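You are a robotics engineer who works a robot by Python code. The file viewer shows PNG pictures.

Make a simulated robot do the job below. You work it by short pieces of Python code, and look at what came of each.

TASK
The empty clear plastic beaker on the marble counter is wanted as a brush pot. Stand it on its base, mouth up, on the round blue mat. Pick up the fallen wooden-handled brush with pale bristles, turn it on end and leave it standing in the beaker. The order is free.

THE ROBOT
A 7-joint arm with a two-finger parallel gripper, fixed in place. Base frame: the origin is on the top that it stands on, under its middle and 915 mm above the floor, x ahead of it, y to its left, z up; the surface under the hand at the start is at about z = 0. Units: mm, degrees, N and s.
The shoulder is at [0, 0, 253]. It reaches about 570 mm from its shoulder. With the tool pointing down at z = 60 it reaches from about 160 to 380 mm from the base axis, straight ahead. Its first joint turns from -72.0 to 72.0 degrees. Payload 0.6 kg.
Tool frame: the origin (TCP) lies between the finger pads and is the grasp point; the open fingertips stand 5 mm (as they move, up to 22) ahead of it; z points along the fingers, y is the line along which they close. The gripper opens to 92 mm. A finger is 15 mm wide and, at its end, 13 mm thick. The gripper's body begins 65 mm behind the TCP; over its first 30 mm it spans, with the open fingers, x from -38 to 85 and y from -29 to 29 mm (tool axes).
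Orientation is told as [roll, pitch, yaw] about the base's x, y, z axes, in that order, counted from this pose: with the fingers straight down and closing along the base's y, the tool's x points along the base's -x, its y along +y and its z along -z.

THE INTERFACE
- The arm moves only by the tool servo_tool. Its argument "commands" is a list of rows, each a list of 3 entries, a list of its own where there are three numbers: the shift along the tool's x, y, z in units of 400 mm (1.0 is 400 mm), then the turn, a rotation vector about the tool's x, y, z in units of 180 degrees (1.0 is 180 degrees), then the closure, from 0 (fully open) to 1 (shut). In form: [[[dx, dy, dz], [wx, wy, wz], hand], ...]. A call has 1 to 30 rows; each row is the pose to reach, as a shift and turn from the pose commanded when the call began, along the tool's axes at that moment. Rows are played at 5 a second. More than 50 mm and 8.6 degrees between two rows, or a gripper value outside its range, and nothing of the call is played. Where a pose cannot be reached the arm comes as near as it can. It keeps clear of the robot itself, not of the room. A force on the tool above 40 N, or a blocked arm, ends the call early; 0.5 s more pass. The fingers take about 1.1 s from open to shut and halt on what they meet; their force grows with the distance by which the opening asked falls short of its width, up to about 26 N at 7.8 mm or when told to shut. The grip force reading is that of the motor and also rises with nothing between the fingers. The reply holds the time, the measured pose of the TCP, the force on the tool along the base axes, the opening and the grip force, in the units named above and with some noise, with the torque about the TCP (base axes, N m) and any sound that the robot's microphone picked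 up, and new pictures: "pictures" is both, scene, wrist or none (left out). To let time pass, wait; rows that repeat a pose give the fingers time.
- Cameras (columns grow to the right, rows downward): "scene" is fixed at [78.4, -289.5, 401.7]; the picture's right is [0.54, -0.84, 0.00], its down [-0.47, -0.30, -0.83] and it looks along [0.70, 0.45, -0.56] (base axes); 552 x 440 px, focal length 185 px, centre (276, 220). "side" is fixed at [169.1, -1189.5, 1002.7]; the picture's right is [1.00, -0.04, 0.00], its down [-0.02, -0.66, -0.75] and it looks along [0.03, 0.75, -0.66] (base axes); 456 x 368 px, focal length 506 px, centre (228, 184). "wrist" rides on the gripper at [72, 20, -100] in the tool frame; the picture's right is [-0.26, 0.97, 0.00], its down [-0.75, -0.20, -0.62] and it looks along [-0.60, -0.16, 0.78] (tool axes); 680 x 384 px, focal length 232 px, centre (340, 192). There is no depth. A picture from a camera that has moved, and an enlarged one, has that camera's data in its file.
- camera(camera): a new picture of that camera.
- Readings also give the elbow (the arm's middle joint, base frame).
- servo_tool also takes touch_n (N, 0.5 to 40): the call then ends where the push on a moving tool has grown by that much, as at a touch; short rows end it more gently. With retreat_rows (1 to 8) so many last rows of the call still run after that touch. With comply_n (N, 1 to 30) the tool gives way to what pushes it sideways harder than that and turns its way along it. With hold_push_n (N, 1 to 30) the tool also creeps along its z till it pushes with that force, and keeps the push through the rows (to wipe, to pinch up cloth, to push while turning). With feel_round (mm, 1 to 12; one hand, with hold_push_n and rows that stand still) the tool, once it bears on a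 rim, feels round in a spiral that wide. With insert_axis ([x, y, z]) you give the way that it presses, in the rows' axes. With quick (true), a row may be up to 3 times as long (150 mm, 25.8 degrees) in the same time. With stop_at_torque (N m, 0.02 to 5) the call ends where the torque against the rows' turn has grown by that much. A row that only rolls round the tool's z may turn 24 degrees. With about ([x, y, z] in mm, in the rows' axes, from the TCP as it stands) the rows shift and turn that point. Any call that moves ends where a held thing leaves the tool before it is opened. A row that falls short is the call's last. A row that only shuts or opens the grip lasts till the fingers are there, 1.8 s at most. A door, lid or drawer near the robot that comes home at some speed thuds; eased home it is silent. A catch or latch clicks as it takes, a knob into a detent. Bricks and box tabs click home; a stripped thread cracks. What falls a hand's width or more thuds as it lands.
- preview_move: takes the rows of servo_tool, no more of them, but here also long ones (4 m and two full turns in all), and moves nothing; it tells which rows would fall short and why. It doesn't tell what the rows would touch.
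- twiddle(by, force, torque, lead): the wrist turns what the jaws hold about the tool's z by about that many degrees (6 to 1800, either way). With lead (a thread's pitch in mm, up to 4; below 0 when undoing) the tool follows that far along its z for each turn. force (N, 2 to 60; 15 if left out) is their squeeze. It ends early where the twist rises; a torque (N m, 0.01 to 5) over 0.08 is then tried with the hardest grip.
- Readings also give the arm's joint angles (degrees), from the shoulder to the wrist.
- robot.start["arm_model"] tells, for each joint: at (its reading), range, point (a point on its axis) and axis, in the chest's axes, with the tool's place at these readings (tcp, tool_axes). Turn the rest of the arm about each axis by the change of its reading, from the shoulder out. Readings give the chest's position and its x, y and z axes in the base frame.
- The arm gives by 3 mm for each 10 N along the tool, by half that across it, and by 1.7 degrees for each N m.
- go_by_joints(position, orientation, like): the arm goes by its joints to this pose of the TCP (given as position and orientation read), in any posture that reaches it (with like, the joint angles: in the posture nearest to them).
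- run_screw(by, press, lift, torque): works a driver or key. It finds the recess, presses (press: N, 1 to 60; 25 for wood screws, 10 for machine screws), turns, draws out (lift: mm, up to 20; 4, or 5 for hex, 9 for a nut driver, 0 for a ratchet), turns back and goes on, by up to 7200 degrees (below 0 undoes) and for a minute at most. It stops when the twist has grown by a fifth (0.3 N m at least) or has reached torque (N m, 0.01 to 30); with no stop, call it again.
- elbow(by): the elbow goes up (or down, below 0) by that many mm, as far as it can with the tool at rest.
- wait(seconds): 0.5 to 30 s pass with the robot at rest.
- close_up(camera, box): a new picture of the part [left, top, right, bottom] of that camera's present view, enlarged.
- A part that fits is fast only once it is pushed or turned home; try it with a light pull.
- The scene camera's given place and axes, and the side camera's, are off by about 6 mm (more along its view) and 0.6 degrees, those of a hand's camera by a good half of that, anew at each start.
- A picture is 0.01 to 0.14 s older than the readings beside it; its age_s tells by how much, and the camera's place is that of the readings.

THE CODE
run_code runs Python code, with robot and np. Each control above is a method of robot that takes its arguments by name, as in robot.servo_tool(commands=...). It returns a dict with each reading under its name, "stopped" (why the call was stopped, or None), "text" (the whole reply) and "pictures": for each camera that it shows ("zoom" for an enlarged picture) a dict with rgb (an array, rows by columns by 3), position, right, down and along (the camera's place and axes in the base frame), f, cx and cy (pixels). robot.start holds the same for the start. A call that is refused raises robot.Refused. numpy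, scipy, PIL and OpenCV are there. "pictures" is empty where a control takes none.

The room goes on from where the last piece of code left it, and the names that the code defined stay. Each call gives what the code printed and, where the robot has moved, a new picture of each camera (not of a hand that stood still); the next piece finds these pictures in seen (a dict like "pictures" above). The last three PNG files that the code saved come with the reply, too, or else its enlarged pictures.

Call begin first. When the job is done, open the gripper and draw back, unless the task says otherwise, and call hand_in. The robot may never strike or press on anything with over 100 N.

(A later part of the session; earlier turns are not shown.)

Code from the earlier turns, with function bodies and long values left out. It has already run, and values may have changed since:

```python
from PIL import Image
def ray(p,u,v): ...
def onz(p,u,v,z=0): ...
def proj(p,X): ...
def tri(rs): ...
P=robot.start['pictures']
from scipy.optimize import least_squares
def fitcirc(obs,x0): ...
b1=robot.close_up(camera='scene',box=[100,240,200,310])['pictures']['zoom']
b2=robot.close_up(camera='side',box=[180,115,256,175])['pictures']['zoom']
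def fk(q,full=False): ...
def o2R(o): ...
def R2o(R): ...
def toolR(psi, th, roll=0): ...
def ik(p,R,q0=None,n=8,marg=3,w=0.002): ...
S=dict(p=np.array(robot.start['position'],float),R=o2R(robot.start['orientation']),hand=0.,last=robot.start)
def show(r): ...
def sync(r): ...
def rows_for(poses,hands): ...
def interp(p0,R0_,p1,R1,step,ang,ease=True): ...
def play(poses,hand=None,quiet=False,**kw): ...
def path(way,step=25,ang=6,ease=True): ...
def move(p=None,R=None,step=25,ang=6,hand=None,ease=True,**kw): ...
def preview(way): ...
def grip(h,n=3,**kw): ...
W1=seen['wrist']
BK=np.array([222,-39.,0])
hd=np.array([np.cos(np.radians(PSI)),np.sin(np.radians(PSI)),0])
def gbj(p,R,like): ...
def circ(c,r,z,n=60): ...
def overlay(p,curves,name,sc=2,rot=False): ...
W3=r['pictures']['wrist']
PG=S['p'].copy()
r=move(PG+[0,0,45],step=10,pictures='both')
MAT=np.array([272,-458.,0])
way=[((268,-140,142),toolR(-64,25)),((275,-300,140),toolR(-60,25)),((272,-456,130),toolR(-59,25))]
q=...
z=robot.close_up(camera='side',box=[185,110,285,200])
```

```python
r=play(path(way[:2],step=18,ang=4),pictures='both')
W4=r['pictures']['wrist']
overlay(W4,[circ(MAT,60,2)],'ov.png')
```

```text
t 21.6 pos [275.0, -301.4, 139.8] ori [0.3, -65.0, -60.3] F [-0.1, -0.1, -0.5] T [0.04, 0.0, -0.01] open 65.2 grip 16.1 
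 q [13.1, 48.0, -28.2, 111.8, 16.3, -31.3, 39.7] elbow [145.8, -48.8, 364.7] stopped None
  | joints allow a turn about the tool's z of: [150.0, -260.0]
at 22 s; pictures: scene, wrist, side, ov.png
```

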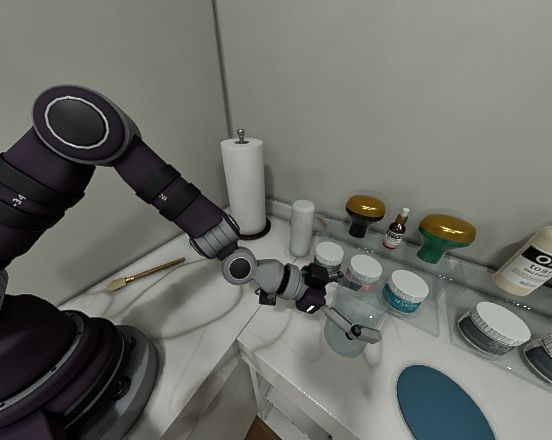

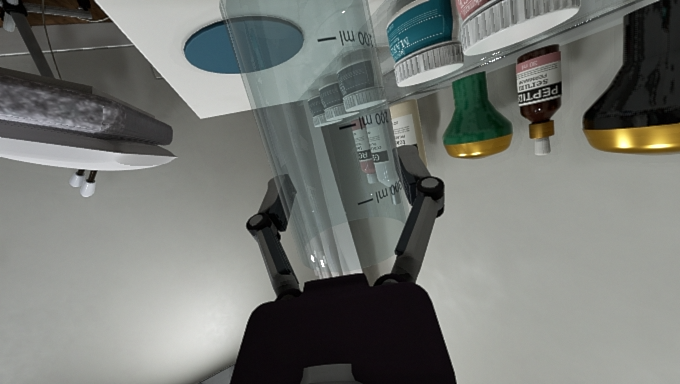

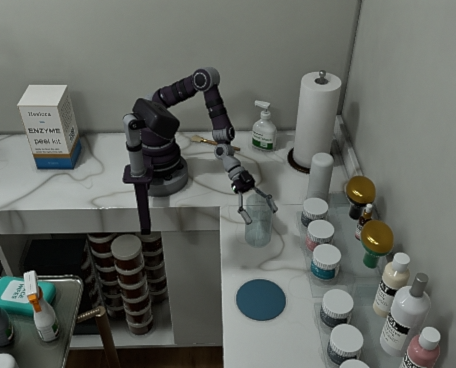

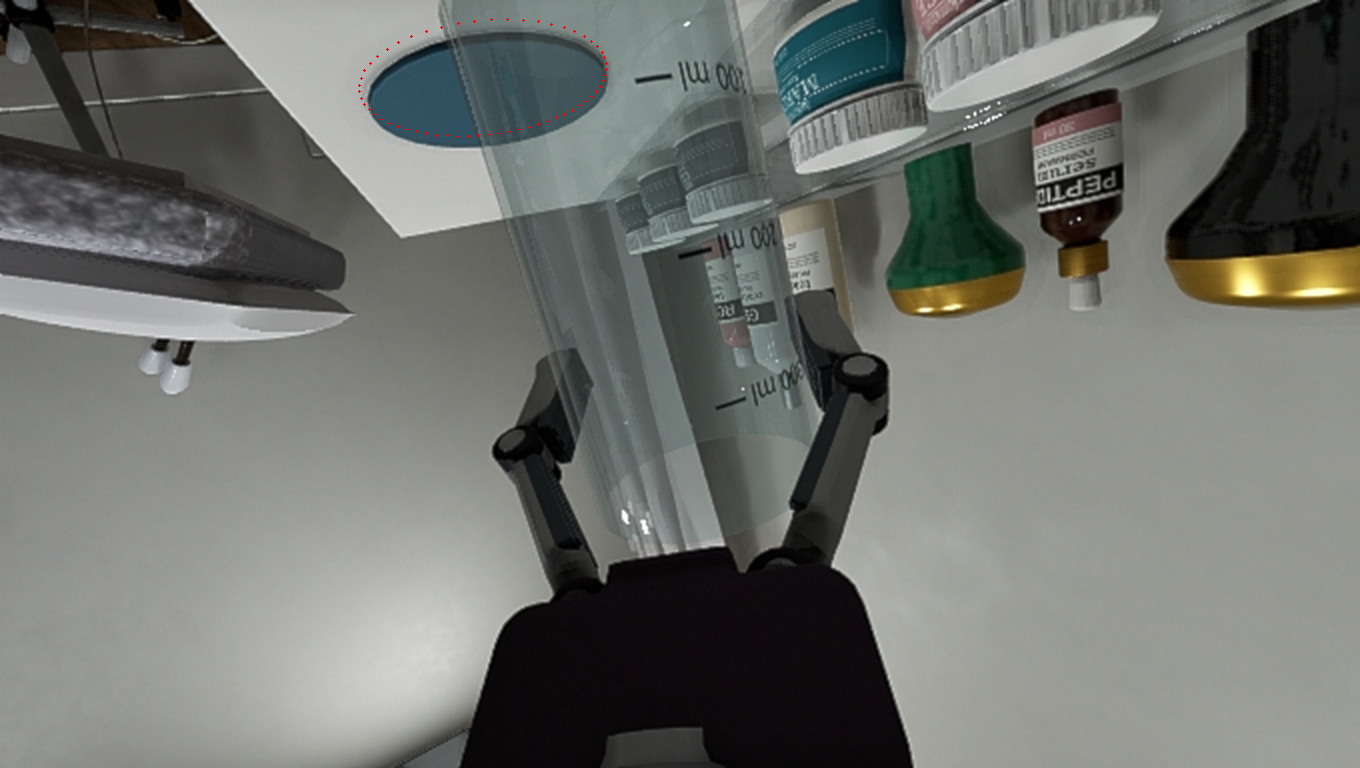

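```python
import cv2
W4=robot.camera(camera='wrist')['pictures']['wrist']
def matpts(p,seed):
    im=p['rgb'].astype(int);u,v=seed
    m=((im[...,2]-im[...,0])>22)&(im[...,0]<85)
    n,lab=cv2.connectedComponents(m.astype(np.uint8));mm=(lab==lab[v,u]).astype(np.uint8)
    c=max(cv2.findContours(mm,cv2.RETR_EXTERNAL,cv2.CHAIN_APPROX_NONE)[0],key=len)[:,0]+0.5
    return c[(c[:,1]<im.shape[0]-2)&(c[:,1]>2)]
def fit2(p,pts,z):
    X=np.array([onz(p,u,v,z) for u,v in pts])
    s=least_squares(lambda x:np.hypot(X[:,0]-x[0],X[:,1]-x[1])-x[2],[*X[:,:2].mean(0),55],loss='soft_l1');return s.x,np.std(s.fun).round(1)
for nm,p,seed in (('scene',P['scene'],(440,410)),('side',P['side'],(261,299)),('w0',P['wrist'],(217,171)),('w1',W1,(141,216)),('w4',W4,(205,50))):
    pts=matpts(p,seed);print(nm,len(pts),fit2(p,pts,3))
pts=[(184,50),(303,36),(240,73),(245,18),(205,26),(290,55),(205,70)]
print(fit2(W4,pts,3))
overlay(W4,[circ(MAT,60,3)],'ov.png')
```

```text
scene 174 (array([ 270.2, -465.3,   59.2]), np.float64(0.5))
side 126 (array([ 272.7, -461.9,   57.1]), np.float64(0.8))
w0 140 (array([ 273.5, -455.2,   57.1]), np.float64(0.7))
w1 137 (array([ 275. , -455.4,   57.5]), np.float64(0.8))
w4 238 (array([ 234.6, -472.1,   40.5]), np.float64(11.9))
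(array([ 272.1, -468.9,   61.9]), np.float64(2.2))
at 22 s; pictures: ov.png
```

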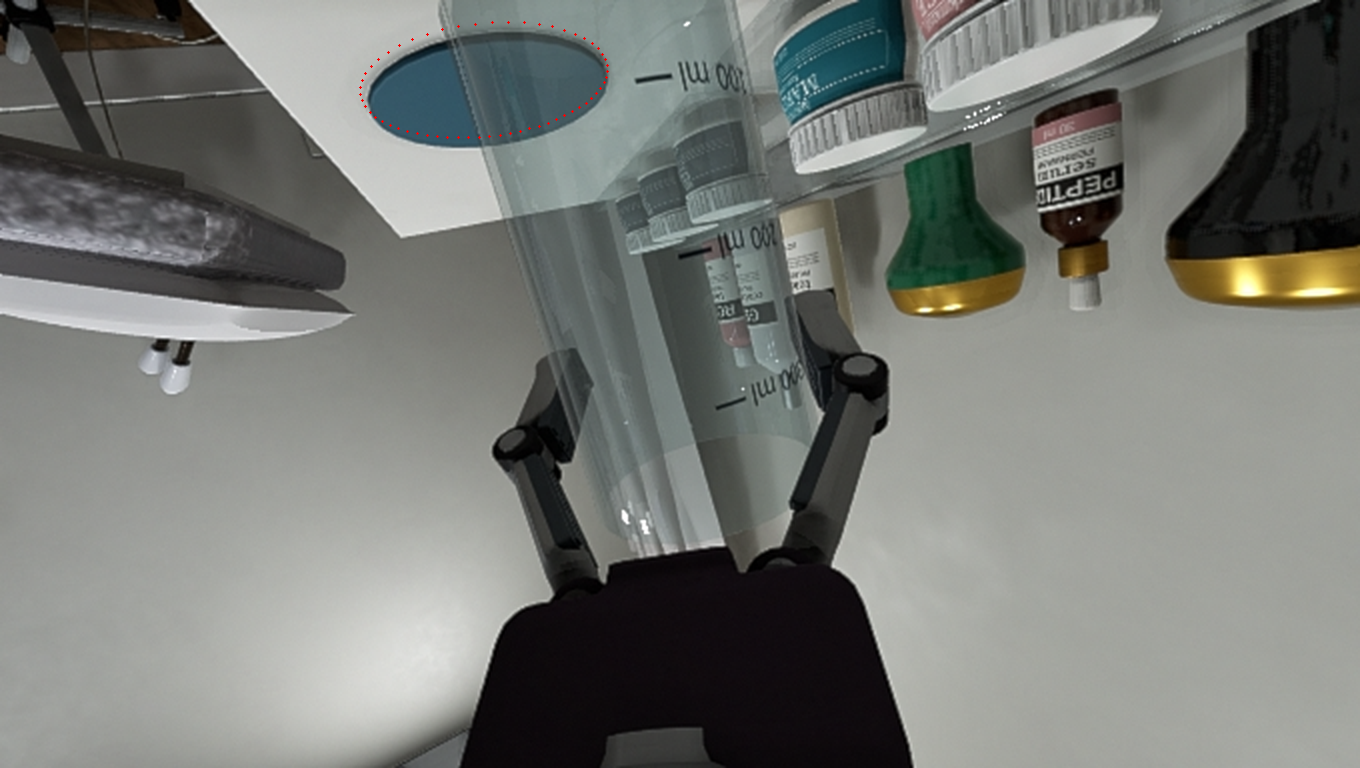

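```python
MAT=np.array([272,-461.,0])
way=[((272,-459,135),toolR(-59.5,25)),((272,-459,116),None)]
preview(way+[((272,-459,96),None)])
r=play(path(way,step=15,ang=4),pictures='both')
z=robot.close_up(camera='side',box=[210,225,310,330])
z=robot.close_up(camera='scene',box=[380,300,552,440])
print(robot.wait(seconds=1)['text'])
```

```text
every row is in reach
t 25.3 pos [272.2, -457.5, 115.7] ori [0.4, -65.0, -60.0] F [-0.5, 0.4, -1.2] T [-0.01, 0.03, 0.0] open 65.2 grip 15.9 
 q [49.5, 80.9, -31.4, 41.5, -9.1, -6.9, 29.1] elbow [117.1, -151.7, 264.9] stopped None
  | joints allow a turn about the tool's z of: [200.0, -310.0]
time_s: 26.3
position: [272.1, -457.6, 115.8]
orientation: [0.3, -65.0, -59.9]
ft_force: [-0.3, -0.5, -1.5]
mean force: [-0.15, 0.05, -0.81]
ft_torque: [0.0, -0.01, -0.03]
opening: 65.2
grip_force: 15.9
joint angles: [49.5, 80.9, -31.4, 41.5, -9.1, -6.9, 29.1]
elbow: [117.1, -151.7, 264.9]
chest position: [-0.3, 0.3, 253.5]
chest axes: [[1.0, 0.0, 0.0], [0.0, 1.0, 0.0], [0.0, 0.0, 1.0]]
at 26 s; pictures: scene, wrist, side, 041_zoom.png, 042_zoom.png
```

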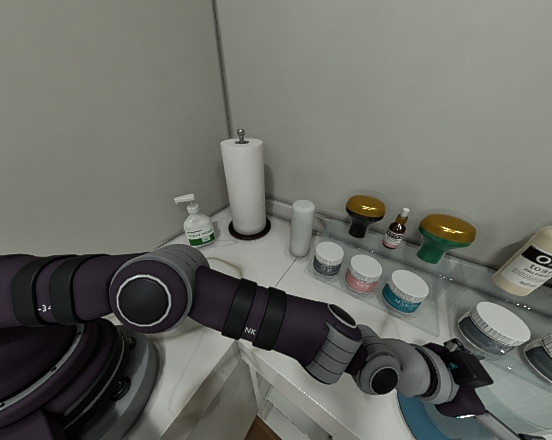

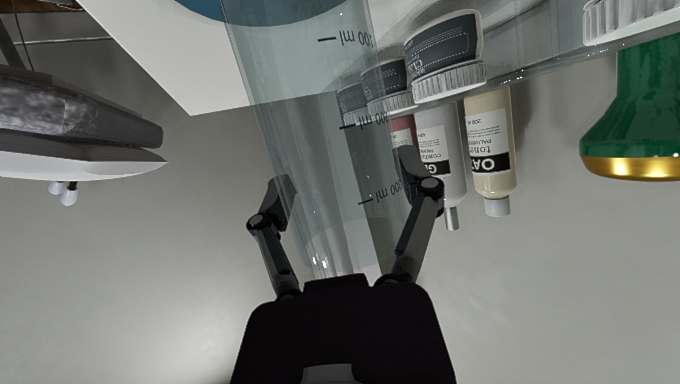

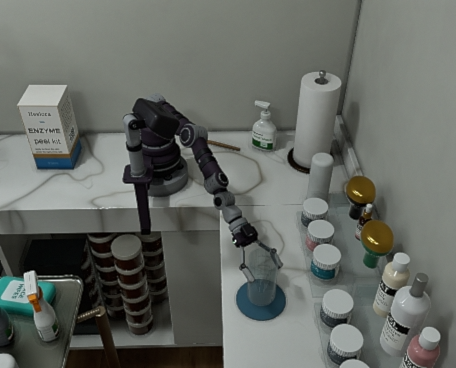

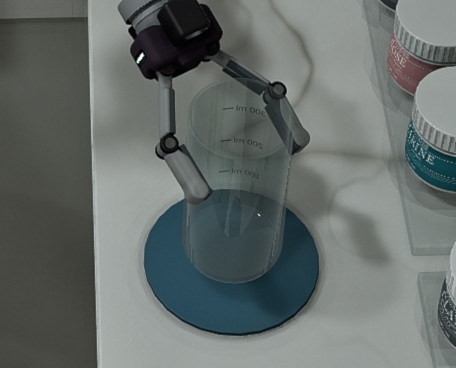

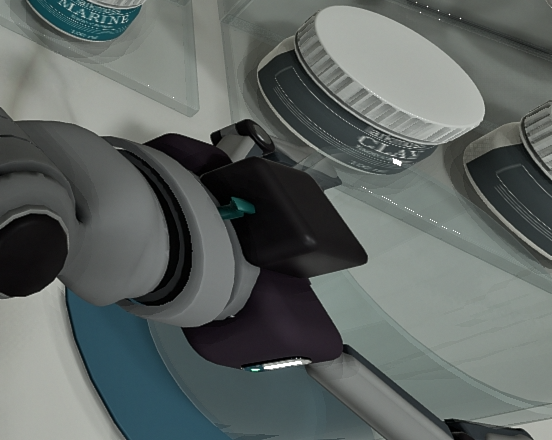

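```python
r=move((272,-463,110),step=4)
r=move((272,-463,96),step=1.5,ease=False,touch_n=2.0)
r=robot.wait(seconds=0.6);show(r)
z=robot.close_up(camera='side',box=[210,225,310,330])
```

```text
t 27.4 pos [272.5, -462.8, 111.0] ori [0.3, -65.0, -59.9] F [0.1, 0.6, 0.2] T [-0.03, -0.02, -0.01] open 65.2 grip 15.5 
 q [51.6, 84.6, -31.0, 34.5, -8.8, -4.2, 29.5] elbow [108.8, -158.2, 251.6] stopped None
  | joints allow a turn about the tool's z of: [210.0, -310.0]
OFF 5.4 0.2
t 29.6 pos [273.0, -462.2, 101.2] ori [0.5, -65.0, -59.9] F [0.6, 0.6, 0.1] T [0.04, 0.0, 0.02] open 65.2 grip 15.7 
 q [52.4, 87.2, -30.5, 31.4, -8.1, -3.8, 29.6] elbow [106.0, -159.7, 242.2] stopped stopped in row 9: the force on the tool changed by as much as was asked; the commanded pose now lies on the row's line, as far along as the tool got
  | joints allow a turn about the tool's z of: [220.0, -310.0]
  | stopped in row 9: the force on the tool changed by as much as was asked; the commanded pose now lies on the row's line, as far along as the tool got
t 30.2 pos [273.0, -462.2, 101.2] ori [0.5, -65.0, -59.9] F [0.7, -0.7, 0.7] T [0.02, 0.0, 0.05] open 65.2 grip 15.3 
 q [52.4, 87.2, -30.5, 31.4, -8.1, -3.8, 29.6] elbow [106.0, -159.7, 242.2] stopped None
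  | mean force: [0.48, 0.01, -0.14]
at 30 s; pictures: scene, wrist, side, 048_zoom.png
```

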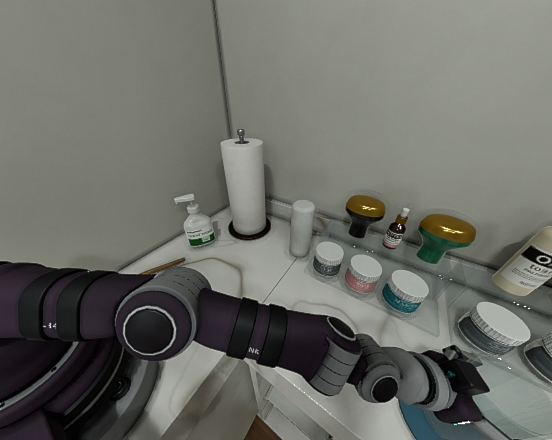

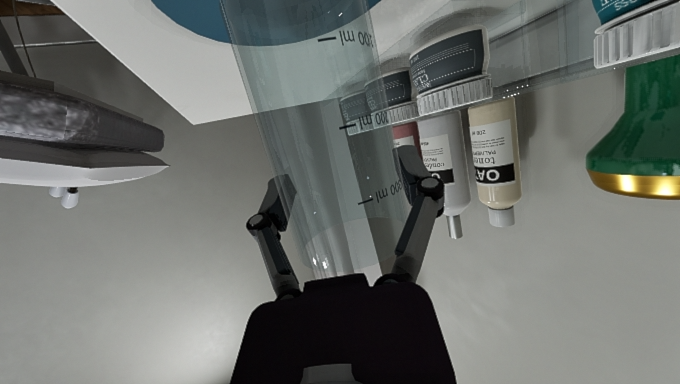

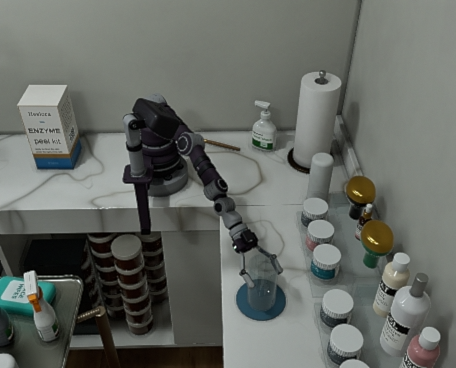

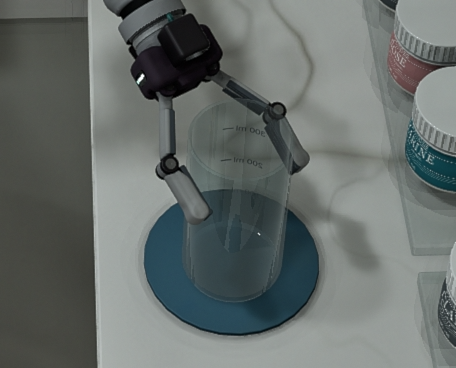

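```python
BM=S['p'].copy()
r=grip(0.28,3,quiet=True)
r=grip(0.15,2,quiet=True)
r=grip(0.0,3)
hm=np.array([np.cos(np.radians(-59.5)),np.sin(np.radians(-59.5)),0])
r=move(BM-hm*70+[0,0,15],step=10)
r=move(BM-hm*130+[0,0,40],step=15,pictures='both')
W5=r['pictures']['wrist']
overlay(W5,[circ(BM,33,4),circ(BM,33,134),circ(BM,58,4)],'ov.png')
z=robot.close_up(camera='side',box=[210,225,310,330]);Z5=z['pictures']['zoom']
overlay(Z5,[circ(BM,33,4),circ(BM,33,134),circ(BM,58,4)],'ov2.png')
```

```text
t 33.5 pos [273.0, -462.2, 101.2] ori [0.5, -65.0, -59.9] F [0.0, -0.4, -1.0] T [-0.01, 0.01, -0.02] open 91.7 grip 0.0 
 q [52.4, 87.2, -30.5, 31.4, -8.1, -3.8, 29.6] elbow [106.0, -159.7, 242.2] stopped None
  | mean force: [0.16, -0.12, 0.05]
  | joints allow a turn about the tool's z of: [220.0, -310.0]
t 35.9 pos [238.3, -402.7, 116.5] ori [0.5, -65.0, -59.9] F [-0.2, -0.2, 0.1] T [-0.02, 0.03, 0.01] open 91.7 grip 0.1 
 q [38.4, 62.7, -33.1, 87.1, -9.5, -30.9, 23.5] elbow [131.9, -121.4, 323.3] stopped None
  | joints allow a turn about the tool's z of: [180.0, -270.0]
t 37.6 pos [206.0, -350.0, 141.8] ori [0.3, -64.9, -59.9] F [-0.3, 0.2, 0.2] T [-0.02, 0.02, -0.02] open 91.7 grip 0.0 
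 q [31.4, 47.0, -36.7, 114.8, -13.0, -41.5, 15.7] elbow [124.4, -87.8, 368.9] stopped None
  | joints allow a turn about the tool's z of: [170.0, -250.0]
at 38 s; pictures: scene, wrist, side, ov.png, ov2.png
```

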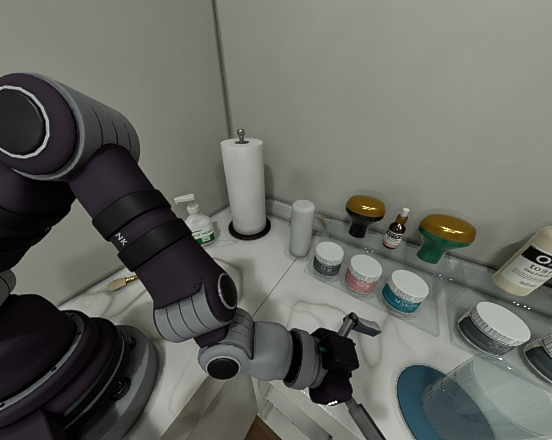

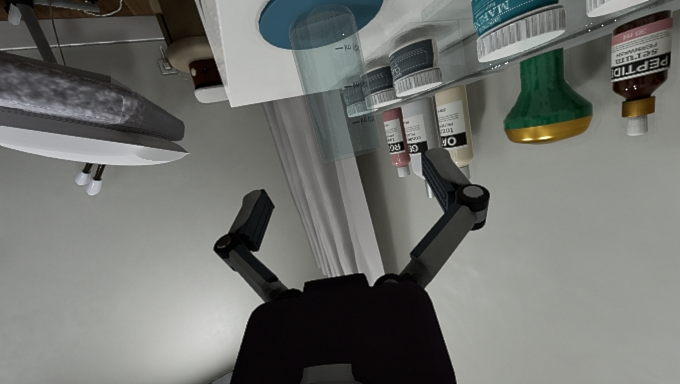

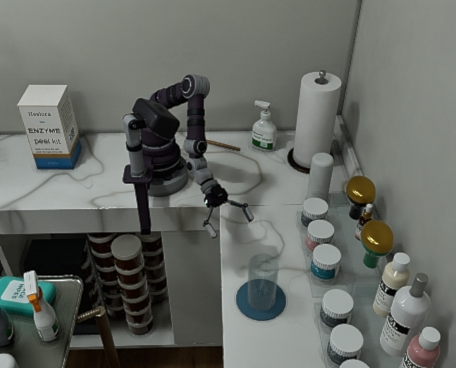

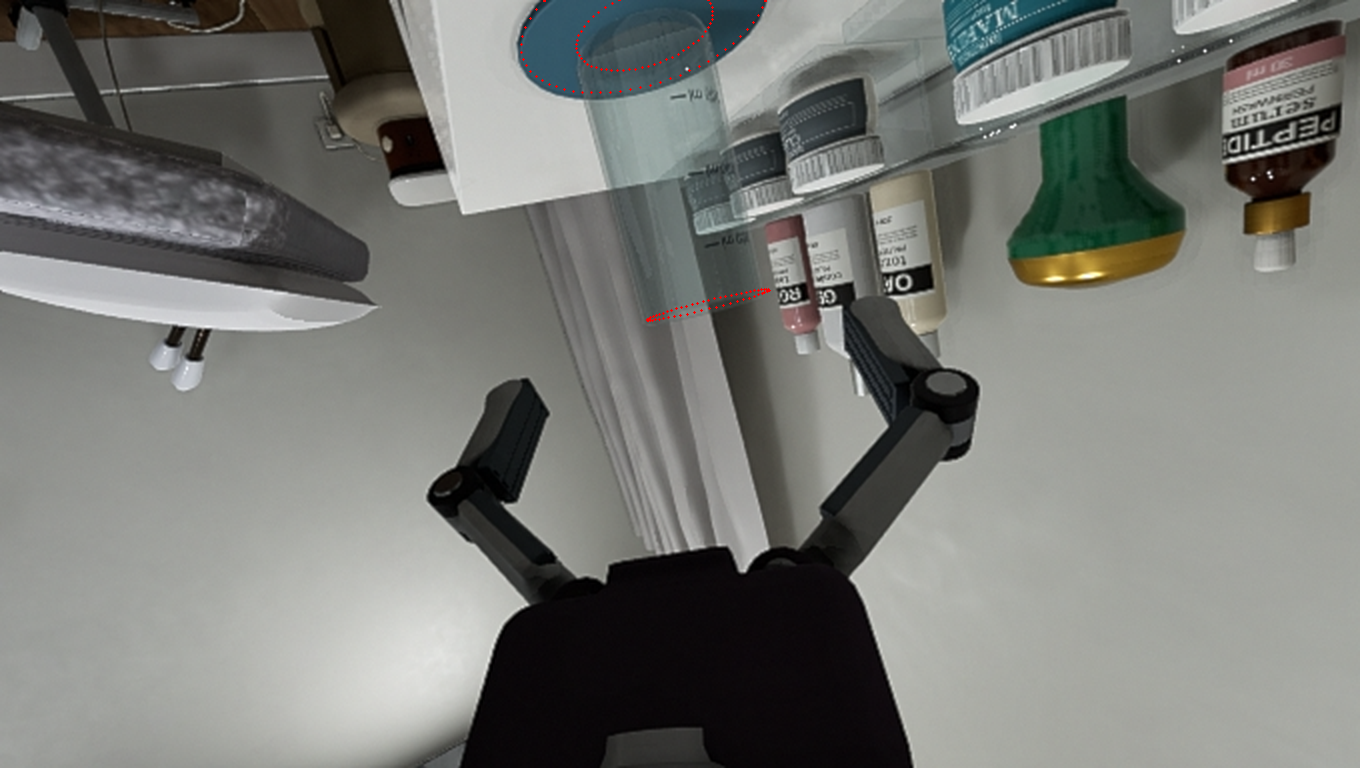

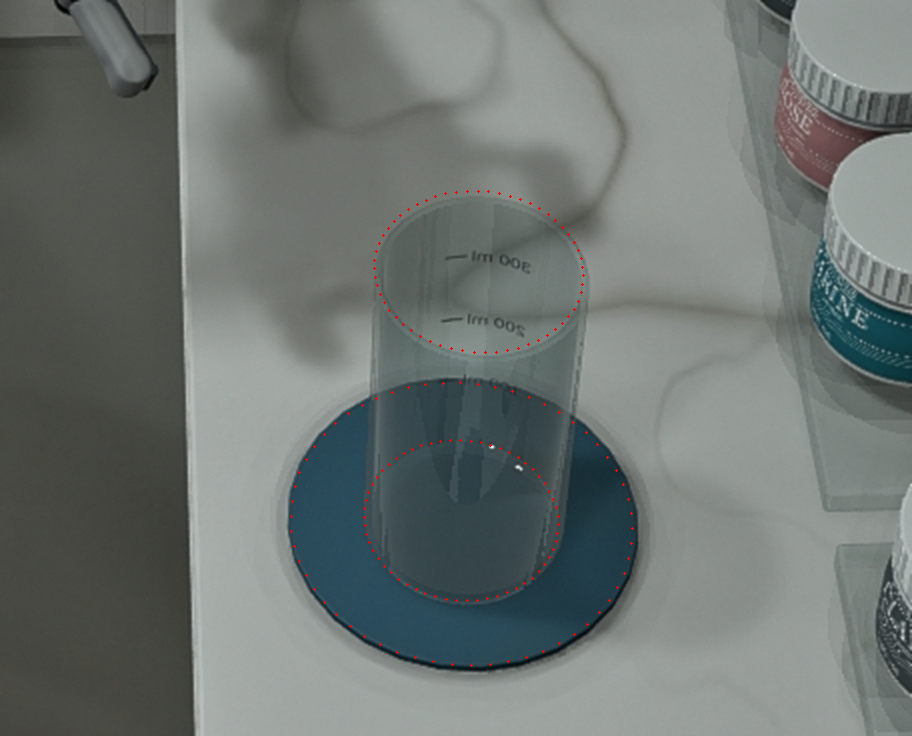

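```python
BC=np.array([274,-464.,0])
print('wall side',[onz(P['side'],u,v) for u,v in ((200,131),(240,131),(100,132))])
print('wall scene',[onz(b1,u,v) for u,v in ((0,256),(440,2))])
print('brush',[ (n,onz(b1,*a,6),onz(b2,*b,6)) for n,a,b in (('tip',(41,294),(65,146)),('base',(145,248),(131,153)),('ferr',(190,236),(158,160)),('end',(470,131),(362,210)))])
def sim(qa,qb,n=9):
    for s in np.linspace(0,1,n):
        t,R,pts=fk(np.array(qa)+(np.array(qb)-np.array(qa))*s,True);print(t,'cam',t+R@[90,20,-105],'wrist',pts[5],'elb',pts[3])
pA=np.array([255,-70,150.]);RA=toolR(-15,85)
e,qA=ik(pA,RA,q0=[15,15,0,110,0,50,0],n=1);print(e,qA)
pB=np.array([165,140,130.]);RBr=toolR(154.6,90)
e,qB=ik(pB,RBr,q0=[-40,15,0,110,0,50,-110],n=1);print(e,qB)
sim(S['last']['joint angles'],qA);print();sim(qA,qB)
```

```text
wall side [array([123.2, 244.5,   0. ]), array([260.6, 239.6,   0. ]), array([-219.6,  250.6,    0. ])]
wall scene [array([ 89.3, 260.5,   0. ]), array([316. , 257.4,   0. ])]
brush [('tip', array([ 90.6, 212.5,   6. ]), array([ 93. , 192.4,   6. ])), ('base', array([127.6, 200.8,   6. ]), array([129.9, 184.4,   6. ])), ('ferr', array([142.4, 190.4,   6. ]), array([144.9, 177.3,   6. ])), ('end', array([255.7, 138.8,   6. ]), array([255.6, 127.5,   6. ]))]
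0.0 [ 15.2  18.3  -0.3 107.5  -0.2  49.1  -0.3]
0.0 [ -40.1   13.4    0.2  121.6    0.1   44.9 -114.3]
[ 206.2 -350.4  140.6] cam [ 156.2 -225.3  103.6] wrist [ 121.7 -206.8  218.6] elb [122.1 -90.3 369.3]
[ 229.5 -324.5  127.1] cam [ 169.9 -199.4  109.4] wrist [ 143.6 -196.7  227.9] elb [120.  -81.3 377.9]
[ 249.7 -293.3  117.8] cam [ 180.2 -172.1  119.2] wrist [ 164.3 -184.2  238.9] elb [116.9 -72.2 386.1]
[ 265.4 -258.1  112.9] cam [ 186.8 -144.3  132.9] wrist [ 183.3 -169.4  251.6] elb [112.9 -63.2 393.9]
[ 275.7 -220.2  112.3] cam [ 189.4 -117.   150.1] wrist [ 200.3 -152.3  265.8] elb [107.9 -54.2 401.4]
[ 280.  -181.   116.1] cam [188.2 -90.9 170.6] wrist [ 214.8 -133.2  281.3] elb [101.9 -45.5 408.4]
[ 278.  -142.1  123.8] cam [183.4 -66.7 193.8] wrist [ 226.3 -112.2  297.9] elb [ 94.9 -37.  414.9]
[ 269.5 -104.7  135.3] cam [175.4 -44.6 219.4] wrist [234.7 -89.6 315.3] elb [ 87.  -28.9 420.9]
[255. -70. 150.] cam [164.7 -25.1 246.8] wrist [239.5 -65.8 333.3] elb [ 78.2 -21.3 426.3]

[255. -70. 150.] cam [164.7 -25.1 246.8] wrist [239.5 -65.8 333.3] elb [ 78.2 -21.3 426.3]
[255.9 -37.7 147.3] cam [156.6 -26.5 245. ] wrist [242.  -35.8 330.8] elb [ 78.4 -11.5 427.1]
[252.8  -6.3 144.7] cam [157.  -29.9 243.7] wrist [240.8  -6.1 328.3] elb [ 77.4  -1.9 428. ]
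[245.8  23.8 142.2] cam [165.7 -31.1 242.7] wrist [235.8  22.7 325.9] elb [ 75.2   7.3 428.8]
[235.3  52.1 139.6] cam [181.  -26.5 241.7] wrist [227.5  50.3 323.5] elb [ 71.9  15.9 429.6]
[221.5  78.2 137.2] cam [199.9 -13.3 240.5] wrist [215.9  76.1 321.1] elb [ 67.7  23.8 430.3]
[205.  101.8 134.7] cam [218.4   9.8 239.1] wrist [201.4  99.9 318.7] elb [ 62.6  31.  431.1]
[186.  122.4 132.3] cam [232.3  42.7 237.3] wrist [184.3 121.3 316.3] elb [ 56.9  37.3 431.8]
[165. 140. 130.] cam [237.7  83.3 235. ] wrist [165. 140. 314.] elb [ 50.5  42.7 432.5]
at 38 s; pictures: none, as the robot has not moved
```

```python
r=grip(0.55,3,quiet=True)
way=[((255,-200,150),toolR(-40,55)),(pA,RA)]
preview(way)
r=play(path(way,step=25,ang=6))
if not r['stopped']:
    r=gbj(pB,RBr,qB)
```

```text
every row is in reach
t 43.1 pos [254.7, -69.9, 148.2] ori [-0.3, -5.0, -15.2] F [1.6, 0.0, -0.5] T [0.0, 0.01, -0.01] open 41.8 grip 0.1 
 q [-2.4, 19.7, -23.7, 107.7, -12.0, 48.5, 4.8] elbow [84.5, -8.6, 422.5] stopped None
  | joints allow a turn about the tool's z of: [170.0, -190.0]
t 45.5 pos [165.2, 140.6, 129.5] ori [-0.3, 0.2, 154.8] F [0.8, 0.2, -0.1] T [0.0, -0.01, 0.02] open 41.8 grip 0.0 
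 q [-42.4, 13.2, -2.4, 122.0, -0.7, 44.5, -114.2] elbow [48.6, 43.2, 434.0] stopped None
at 46 s; pictures: scene, wrist, side
```

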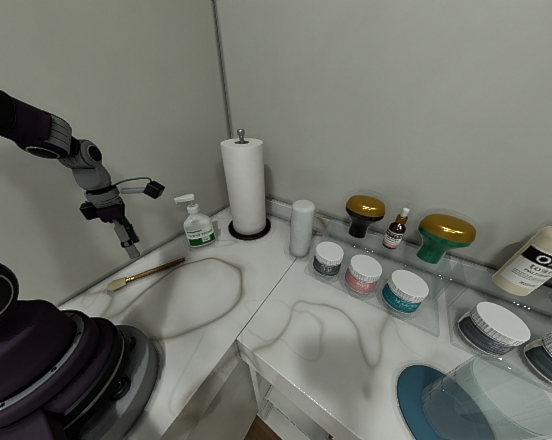

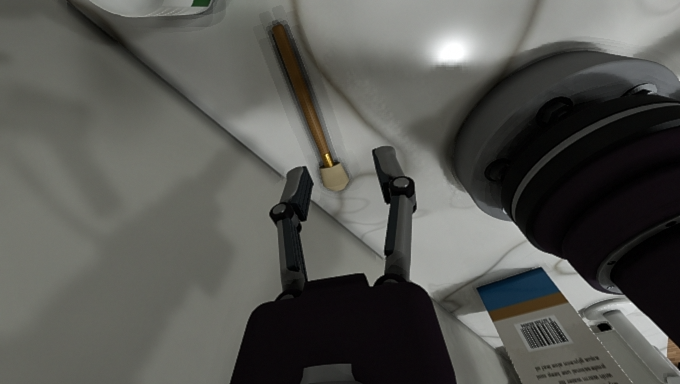

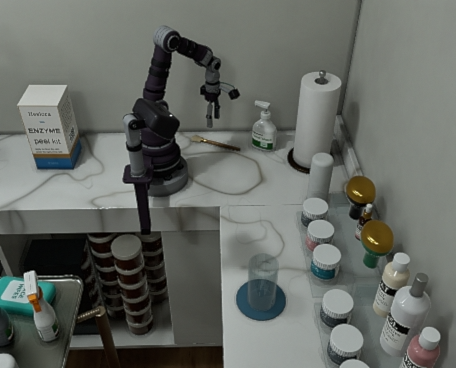

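```python
W6=robot.camera(camera='wrist')['pictures']['wrist']
w6=robot.close_up(camera='wrist',box=[200,10,420,200])['pictures']['zoom']
w6b=robot.close_up(camera='wrist',box=[280,130,390,200])['pictures']['zoom']
print('wall',[onz(W6,u,v) for u,v in ((100,28),(250,152),(380,259))])
```

```text
wall [array([337.7, 248.5,   0. ]), array([189.7, 249.9,   0. ]), array([-69.6, 251.7,   0. ])]
at 46 s; pictures: 063_zoom.png, 064_zoom.png
```

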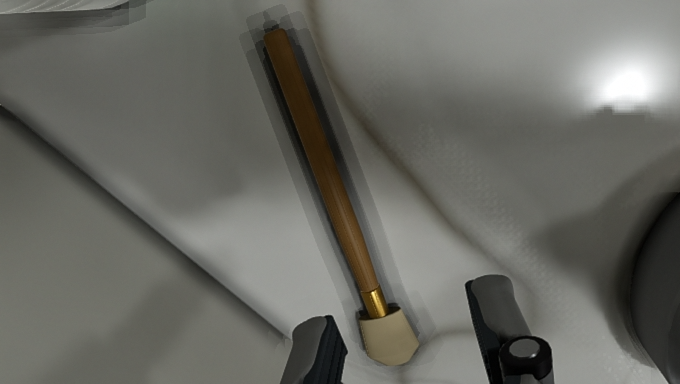

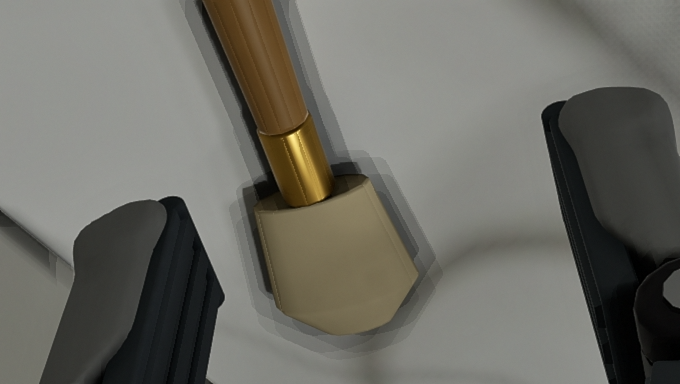

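```python
E=onz(w6,275,30,6);F1=onz(w6b,285,124,6);F2=onz(w6b,309,193,6);Tp=onz(w6b,355,333,6)
print(E,F1,F2,Tp)
print('lens',np.linalg.norm(F1-E),np.linalg.norm(F2-E),np.linalg.norm(Tp-E))
h=(E-F2)/np.linalg.norm(E-F2);print(h,np.degrees(np.arctan2(-h[1],-h[0])))
print('ferr w',np.linalg.norm(onz(w6b,258,132,6)-onz(w6b,311,116,6)),'handle w',np.linalg.norm(onz(w6b,203,0,6)-onz(w6b,272,0,6)),'bristle w',np.linalg.norm(onz(w6b,255,208,6)-onz(w6b,367,177,6)),np.linalg.norm(onz(w6b,278,310,6)-onz(w6b,418,272,6)))
print('end w',np.linalg.norm(onz(w6,264,36,6)-onz(w6,287,30,6)))
for n,a,b,c in (('base',(145,248),(131,153),(309,193)),('ferr',(190,236),(158,160),(285,124))):
    print(n,tri([ray(b1,*a),ray(b2,*b),ray(w6b,*c)]))
print(tri([ray(b1,470,131),ray(b2,362,210),ray(w6,275,30)]))
```

```text
[244.2 135.2   6. ] [137.  183.9   6. ] [121.9 191.1   6. ] [ 87.9 207.9   6. ]
lens 117.75229588496852 134.38662129193708 172.37901720236908
[ 0.9 -0.4  0. ] 155.4534229363665
ferr w 11.286926058989303 handle w 12.855645891140215 bristle w 24.56709461604002 32.50531226833902
end w 9.505898206698012
base (array([127. , 187.8,  10.7]), [np.float64(4.467849400114555), np.float64(6.487365457493341), np.float64(2.816883352764977)])
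ferr (array([141.7, 181.3,   9.1]), [np.float64(3.3742443008349974), np.float64(5.867456906691757), np.float64(3.3917999918556307)])
(array([251.8, 135.2,   4.4]), [np.float64(4.8732020680158135), np.float64(5.4345043656473235), np.float64(7.417845588262023)])
at 46 s; pictures: none, as the robot has not moved
```

```python
Rb=toolR(155.5,100)
G=E-124*h;print(G,Rb)
pg=G-17*Rb[:,2]
r=grip(0.68,3,quiet=True)
way=[(pg+[0,0,35],Rb)]
preview(way+[(pg,None)])
r=play(path(way,step=12,ang=3),pictures='both')
w7=robot.close_up(camera='wrist',box=[230,90,450,230])['pictures']['zoom']
s7=robot.close_up(camera='side',box=[150,60,270,165])['pictures']['zoom']
c7=robot.close_up(camera='scene',box=[40,170,220,310])['pictures']['zoom']
```

```text
[131.4 186.8   6. ] [[ 0.9 -0.4  0.2]
 [-0.4 -0.9 -0.1]
 [ 0.2  0.  -1. ]]
every row is in reach
t 49.4 pos [130.2, 187.4, 57.6] ori [0.1, 10.0, 155.5] F [0.6, -0.1, 0.9] T [0.0, 0.01, 0.02] open 29.7 grip 0.0 
 q [-60.7, 33.3, 7.0, 121.4, 15.3, 25.0, -95.4] elbow [59.5, 110.1, 400.0] stopped None
  | joints allow a turn about the tool's z of: [270.0, -70.0]
at 49 s; pictures: scene, wrist, side, 068_zoom.png, 069_zoom.png, 070_zoom.png
```

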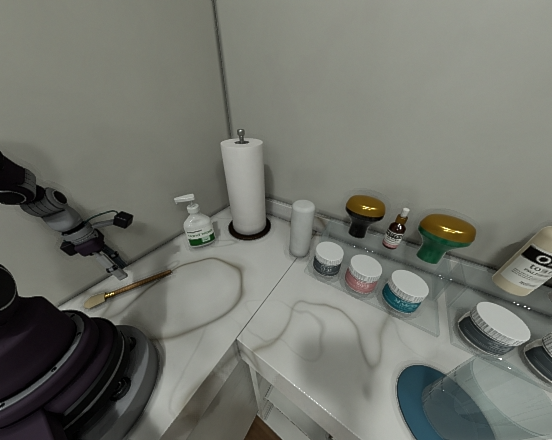

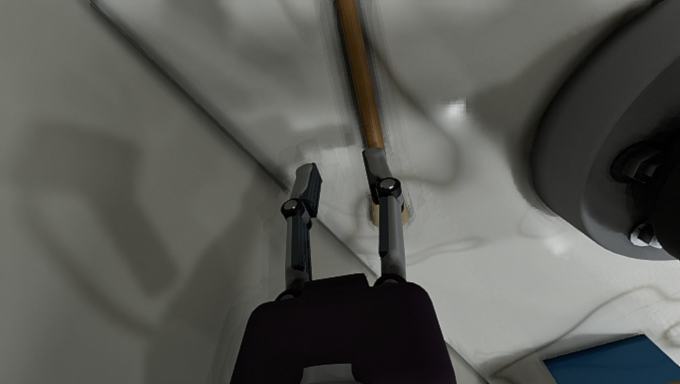

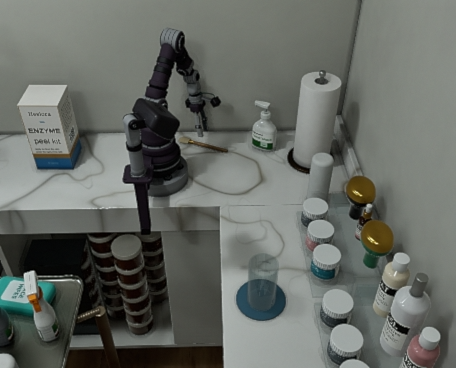

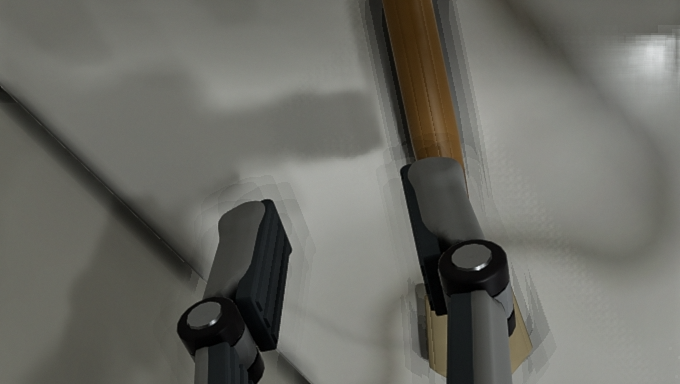

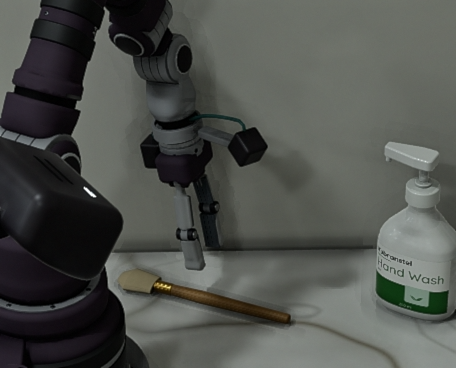

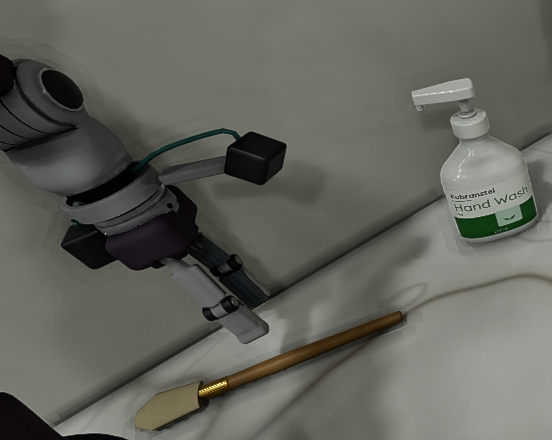

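```python
print(r['text'])
a=robot.camera(camera='scene')['pictures']['scene']
r=move(S['p']+[-5,-35,30],step=10)
r=robot.wait(seconds=2);show(r)
b=robot.camera(camera='scene')['pictures']['scene']
print('brush region change',np.abs(a['rgb'][285:312,80:130].astype(int)-b['rgb'][285:312,80:130]).mean())
W8=robot.camera(camera='wrist')['pictures']['wrist']
w8=robot.close_up(camera='wrist',box=[230,90,450,230])['pictures']['zoom']
s8=robot.close_up(camera='side',box=[170,115,246,175])['pictures']['zoom']
c8=robot.close_up(camera='scene',box=[75,250,185,330])['pictures']['zoom']
```

```text
time_s: 49.4
position: [130.2, 187.4, 57.6]
orientation: [0.1, 10.0, 155.5]
ft_force: [0.6, -0.1, 0.9]
ft_torque: [0.0, 0.01, 0.02]
opening: 29.7
grip_force: 0.0
joint angles: [-60.7, 33.3, 7.0, 121.4, 15.3, 25.0, -95.4]
elbow: [59.5, 110.1, 400.0]
joints allow a turn about the tool's z of: [270.0, -70.0]
chest position: [-0.3, 0.3, 253.5]
chest axes: [[1.0, 0.0, 0.0], [0.0, 1.0, 0.0], [0.0, 0.0, 1.0]]
t 51.4 pos [124.1, 153.3, 87.6] ori [0.1, 9.9, 155.5] F [-0.2, 0.5, -0.2] T [0.0, 0.03, 0.02] open 29.7 grip 0.0 
 q [-57.7, 19.0, 6.3, 133.3, 13.5, 26.9, -98.0] elbow [42.1, 74.2, 420.7] stopped None
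  | joints allow a turn about the tool's z of: [270.0, -70.0]
t 53.4 pos [124.0, 153.2, 87.5] ori [0.2, 9.9, 155.5] F [0.0, -0.7, 0.2] T [0.0, 0.0, 0.01] open 29.7 grip 0.1 
 q [-57.7, 19.0, 6.3, 133.3, 13.5, 26.9, -98.1] elbow [44.3, 74.3, 424.1] stopped None
  | mean force: [-0.08, -0.1, 0.17]
brush region change 7.891358024691358
at 53 s; pictures: scene, wrist, side, 077_zoom.png, 078_zoom.png, 079_zoom.png
```

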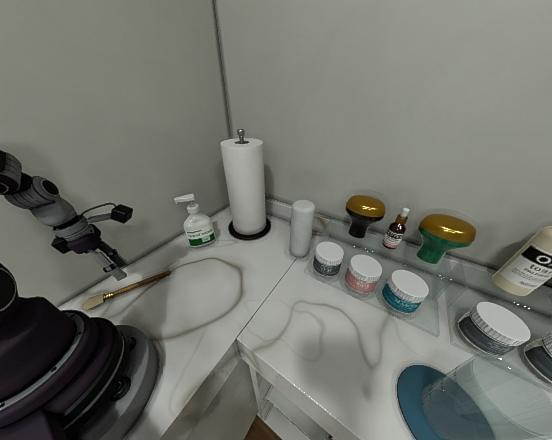

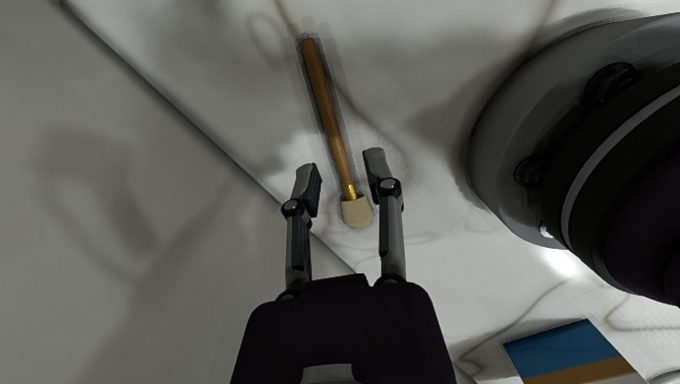

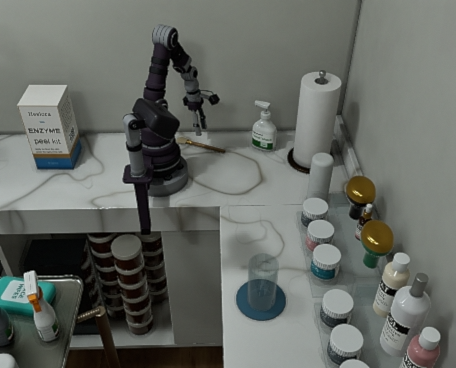

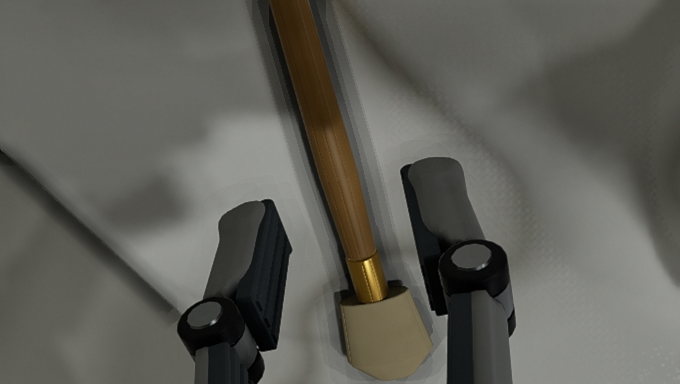

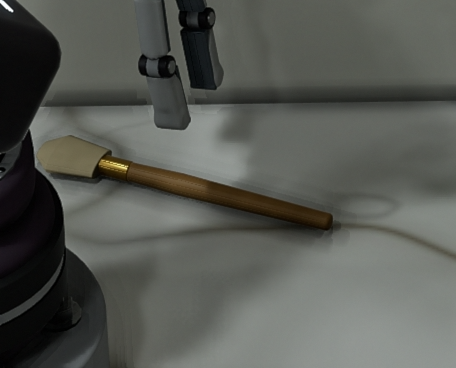

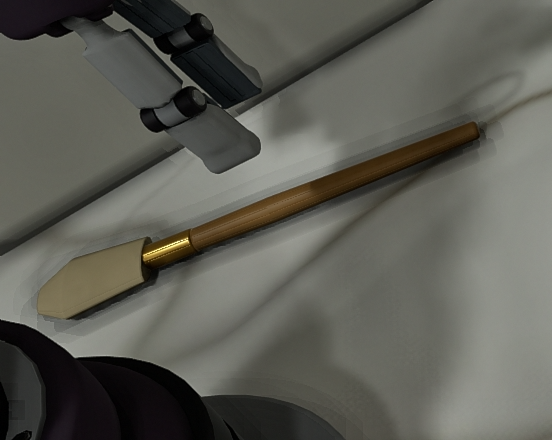

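```python
E=onz(W8,307.5,39,6);F1=onz(w8,363,254,6);F2=onz(w8,373,295,6);Tp=onz(w8,392,379,6)
print(E,F1,F2,Tp)
print('lens',np.linalg.norm(F1-E),np.linalg.norm(F2-E),np.linalg.norm(Tp-E))
h=(E-F2)/np.linalg.norm(E-F2);ps=np.degrees(np.arctan2(-h[1],-h[0]));print(h,ps)
print('scene',onz(c8,478,129,6),onz(c8,192,242,6),onz(c8,146,255,6),'side',onz(s8,331,222,6),onz(s8,130,172,6),onz(s8,102,165,6))
G=F1-6*h
for al in (10,5,0):
    Rb=toolR(ps,90+al);pg=G-17*Rb[:,2]
    e,q=ik(pg,Rb,q0=S['last']['joint angles'],n=1);print(al,pg,e,q,fk(q,True)[2][5])
Rb=toolR(ps,100);pg=G-17*Rb[:,2]
preview([(pg+[0,0,30],Rb),(pg,None)])
```

```text
[195.6 126.6   6. ] [ 89.7 174.1   6. ] [ 74.9 181.4   6. ] [ 41.4 198.4   6. ]
lens 116.05134422443882 132.5183627313527 170.07226327636346
[ 0.9 -0.4  0. ] 155.602881272669
scene [204.5 130.5   6. ] [ 91.1 181.4   6. ] [ 76.3 191.8   6. ] side [205.9 118.5   6. ] [ 96.3 167.8   6. ] [ 80.7 174.9   6. ]
10 [ 81.5 177.8  22.7] 0.0 [-65.6  40.6  14.8 128.9  19.9  12.8 -82.7] [ 52.5 191.  203.9]
5 [ 82.9 177.2  22.9] 0.0 [-60.8  39.2  12.9 129.9  13.4  11.8 -87.4] [ 68.3 183.8 206.2]
0 [ 84.2 176.6  23. ] 0.0 [-56.2  38.6  10.7 130.2   6.8  11.6 -92.4] [ 84.2 176.6 207. ]
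every row is in reach
at 53 s; pictures: scene, wrist, side
```

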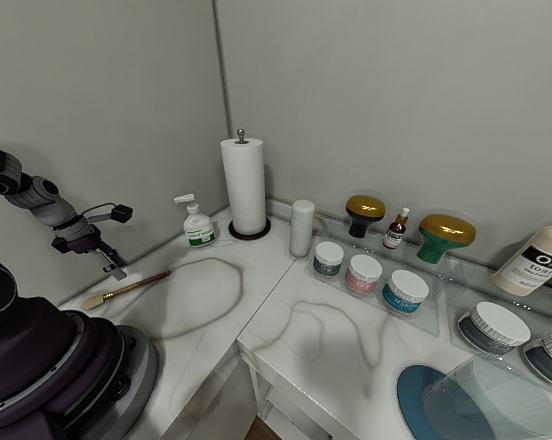

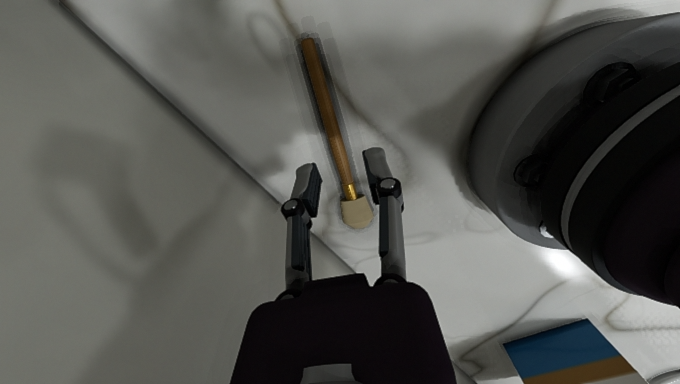

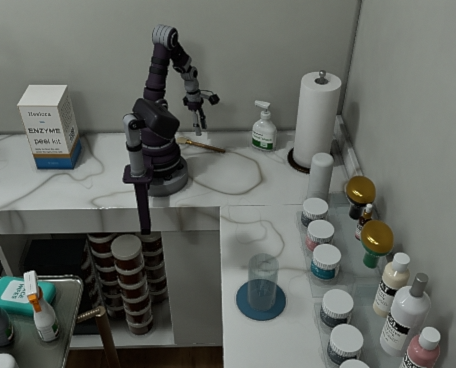

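```python
r=play(path([(pg+[0,0,45],Rb),(pg+[0,0,17],None)],step=10,ang=3),pictures='both')
W9=robot.camera(camera='wrist')['pictures']['wrist']
w9=robot.close_up(camera='wrist',box=[270,120,420,220])['pictures']['zoom']
s9=robot.close_up(camera='side',box=[165,100,241,160])['pictures']['zoom']
c9=robot.close_up(camera='scene',box=[60,250,150,325])['pictures']['zoom']
```

```text
t 56.0 pos [82.2, 178.7, 40.1] ori [0.2, 10.0, 155.5] F [0.1, -0.2, 0.8] T [0.01, 0.04, 0.02] open 29.7 grip 0.2 
 q [-56.9, 37.3, 26.1, 129.8, 26.3, 16.5, -84.4] elbow [62.1, 115.5, 390.5] stopped None
  | joints allow a turn about the tool's z of: [260.0, -90.0]
at 56 s; pictures: scene, wrist, side, 085_zoom.png, 086_zoom.png, 087_zoom.png
```

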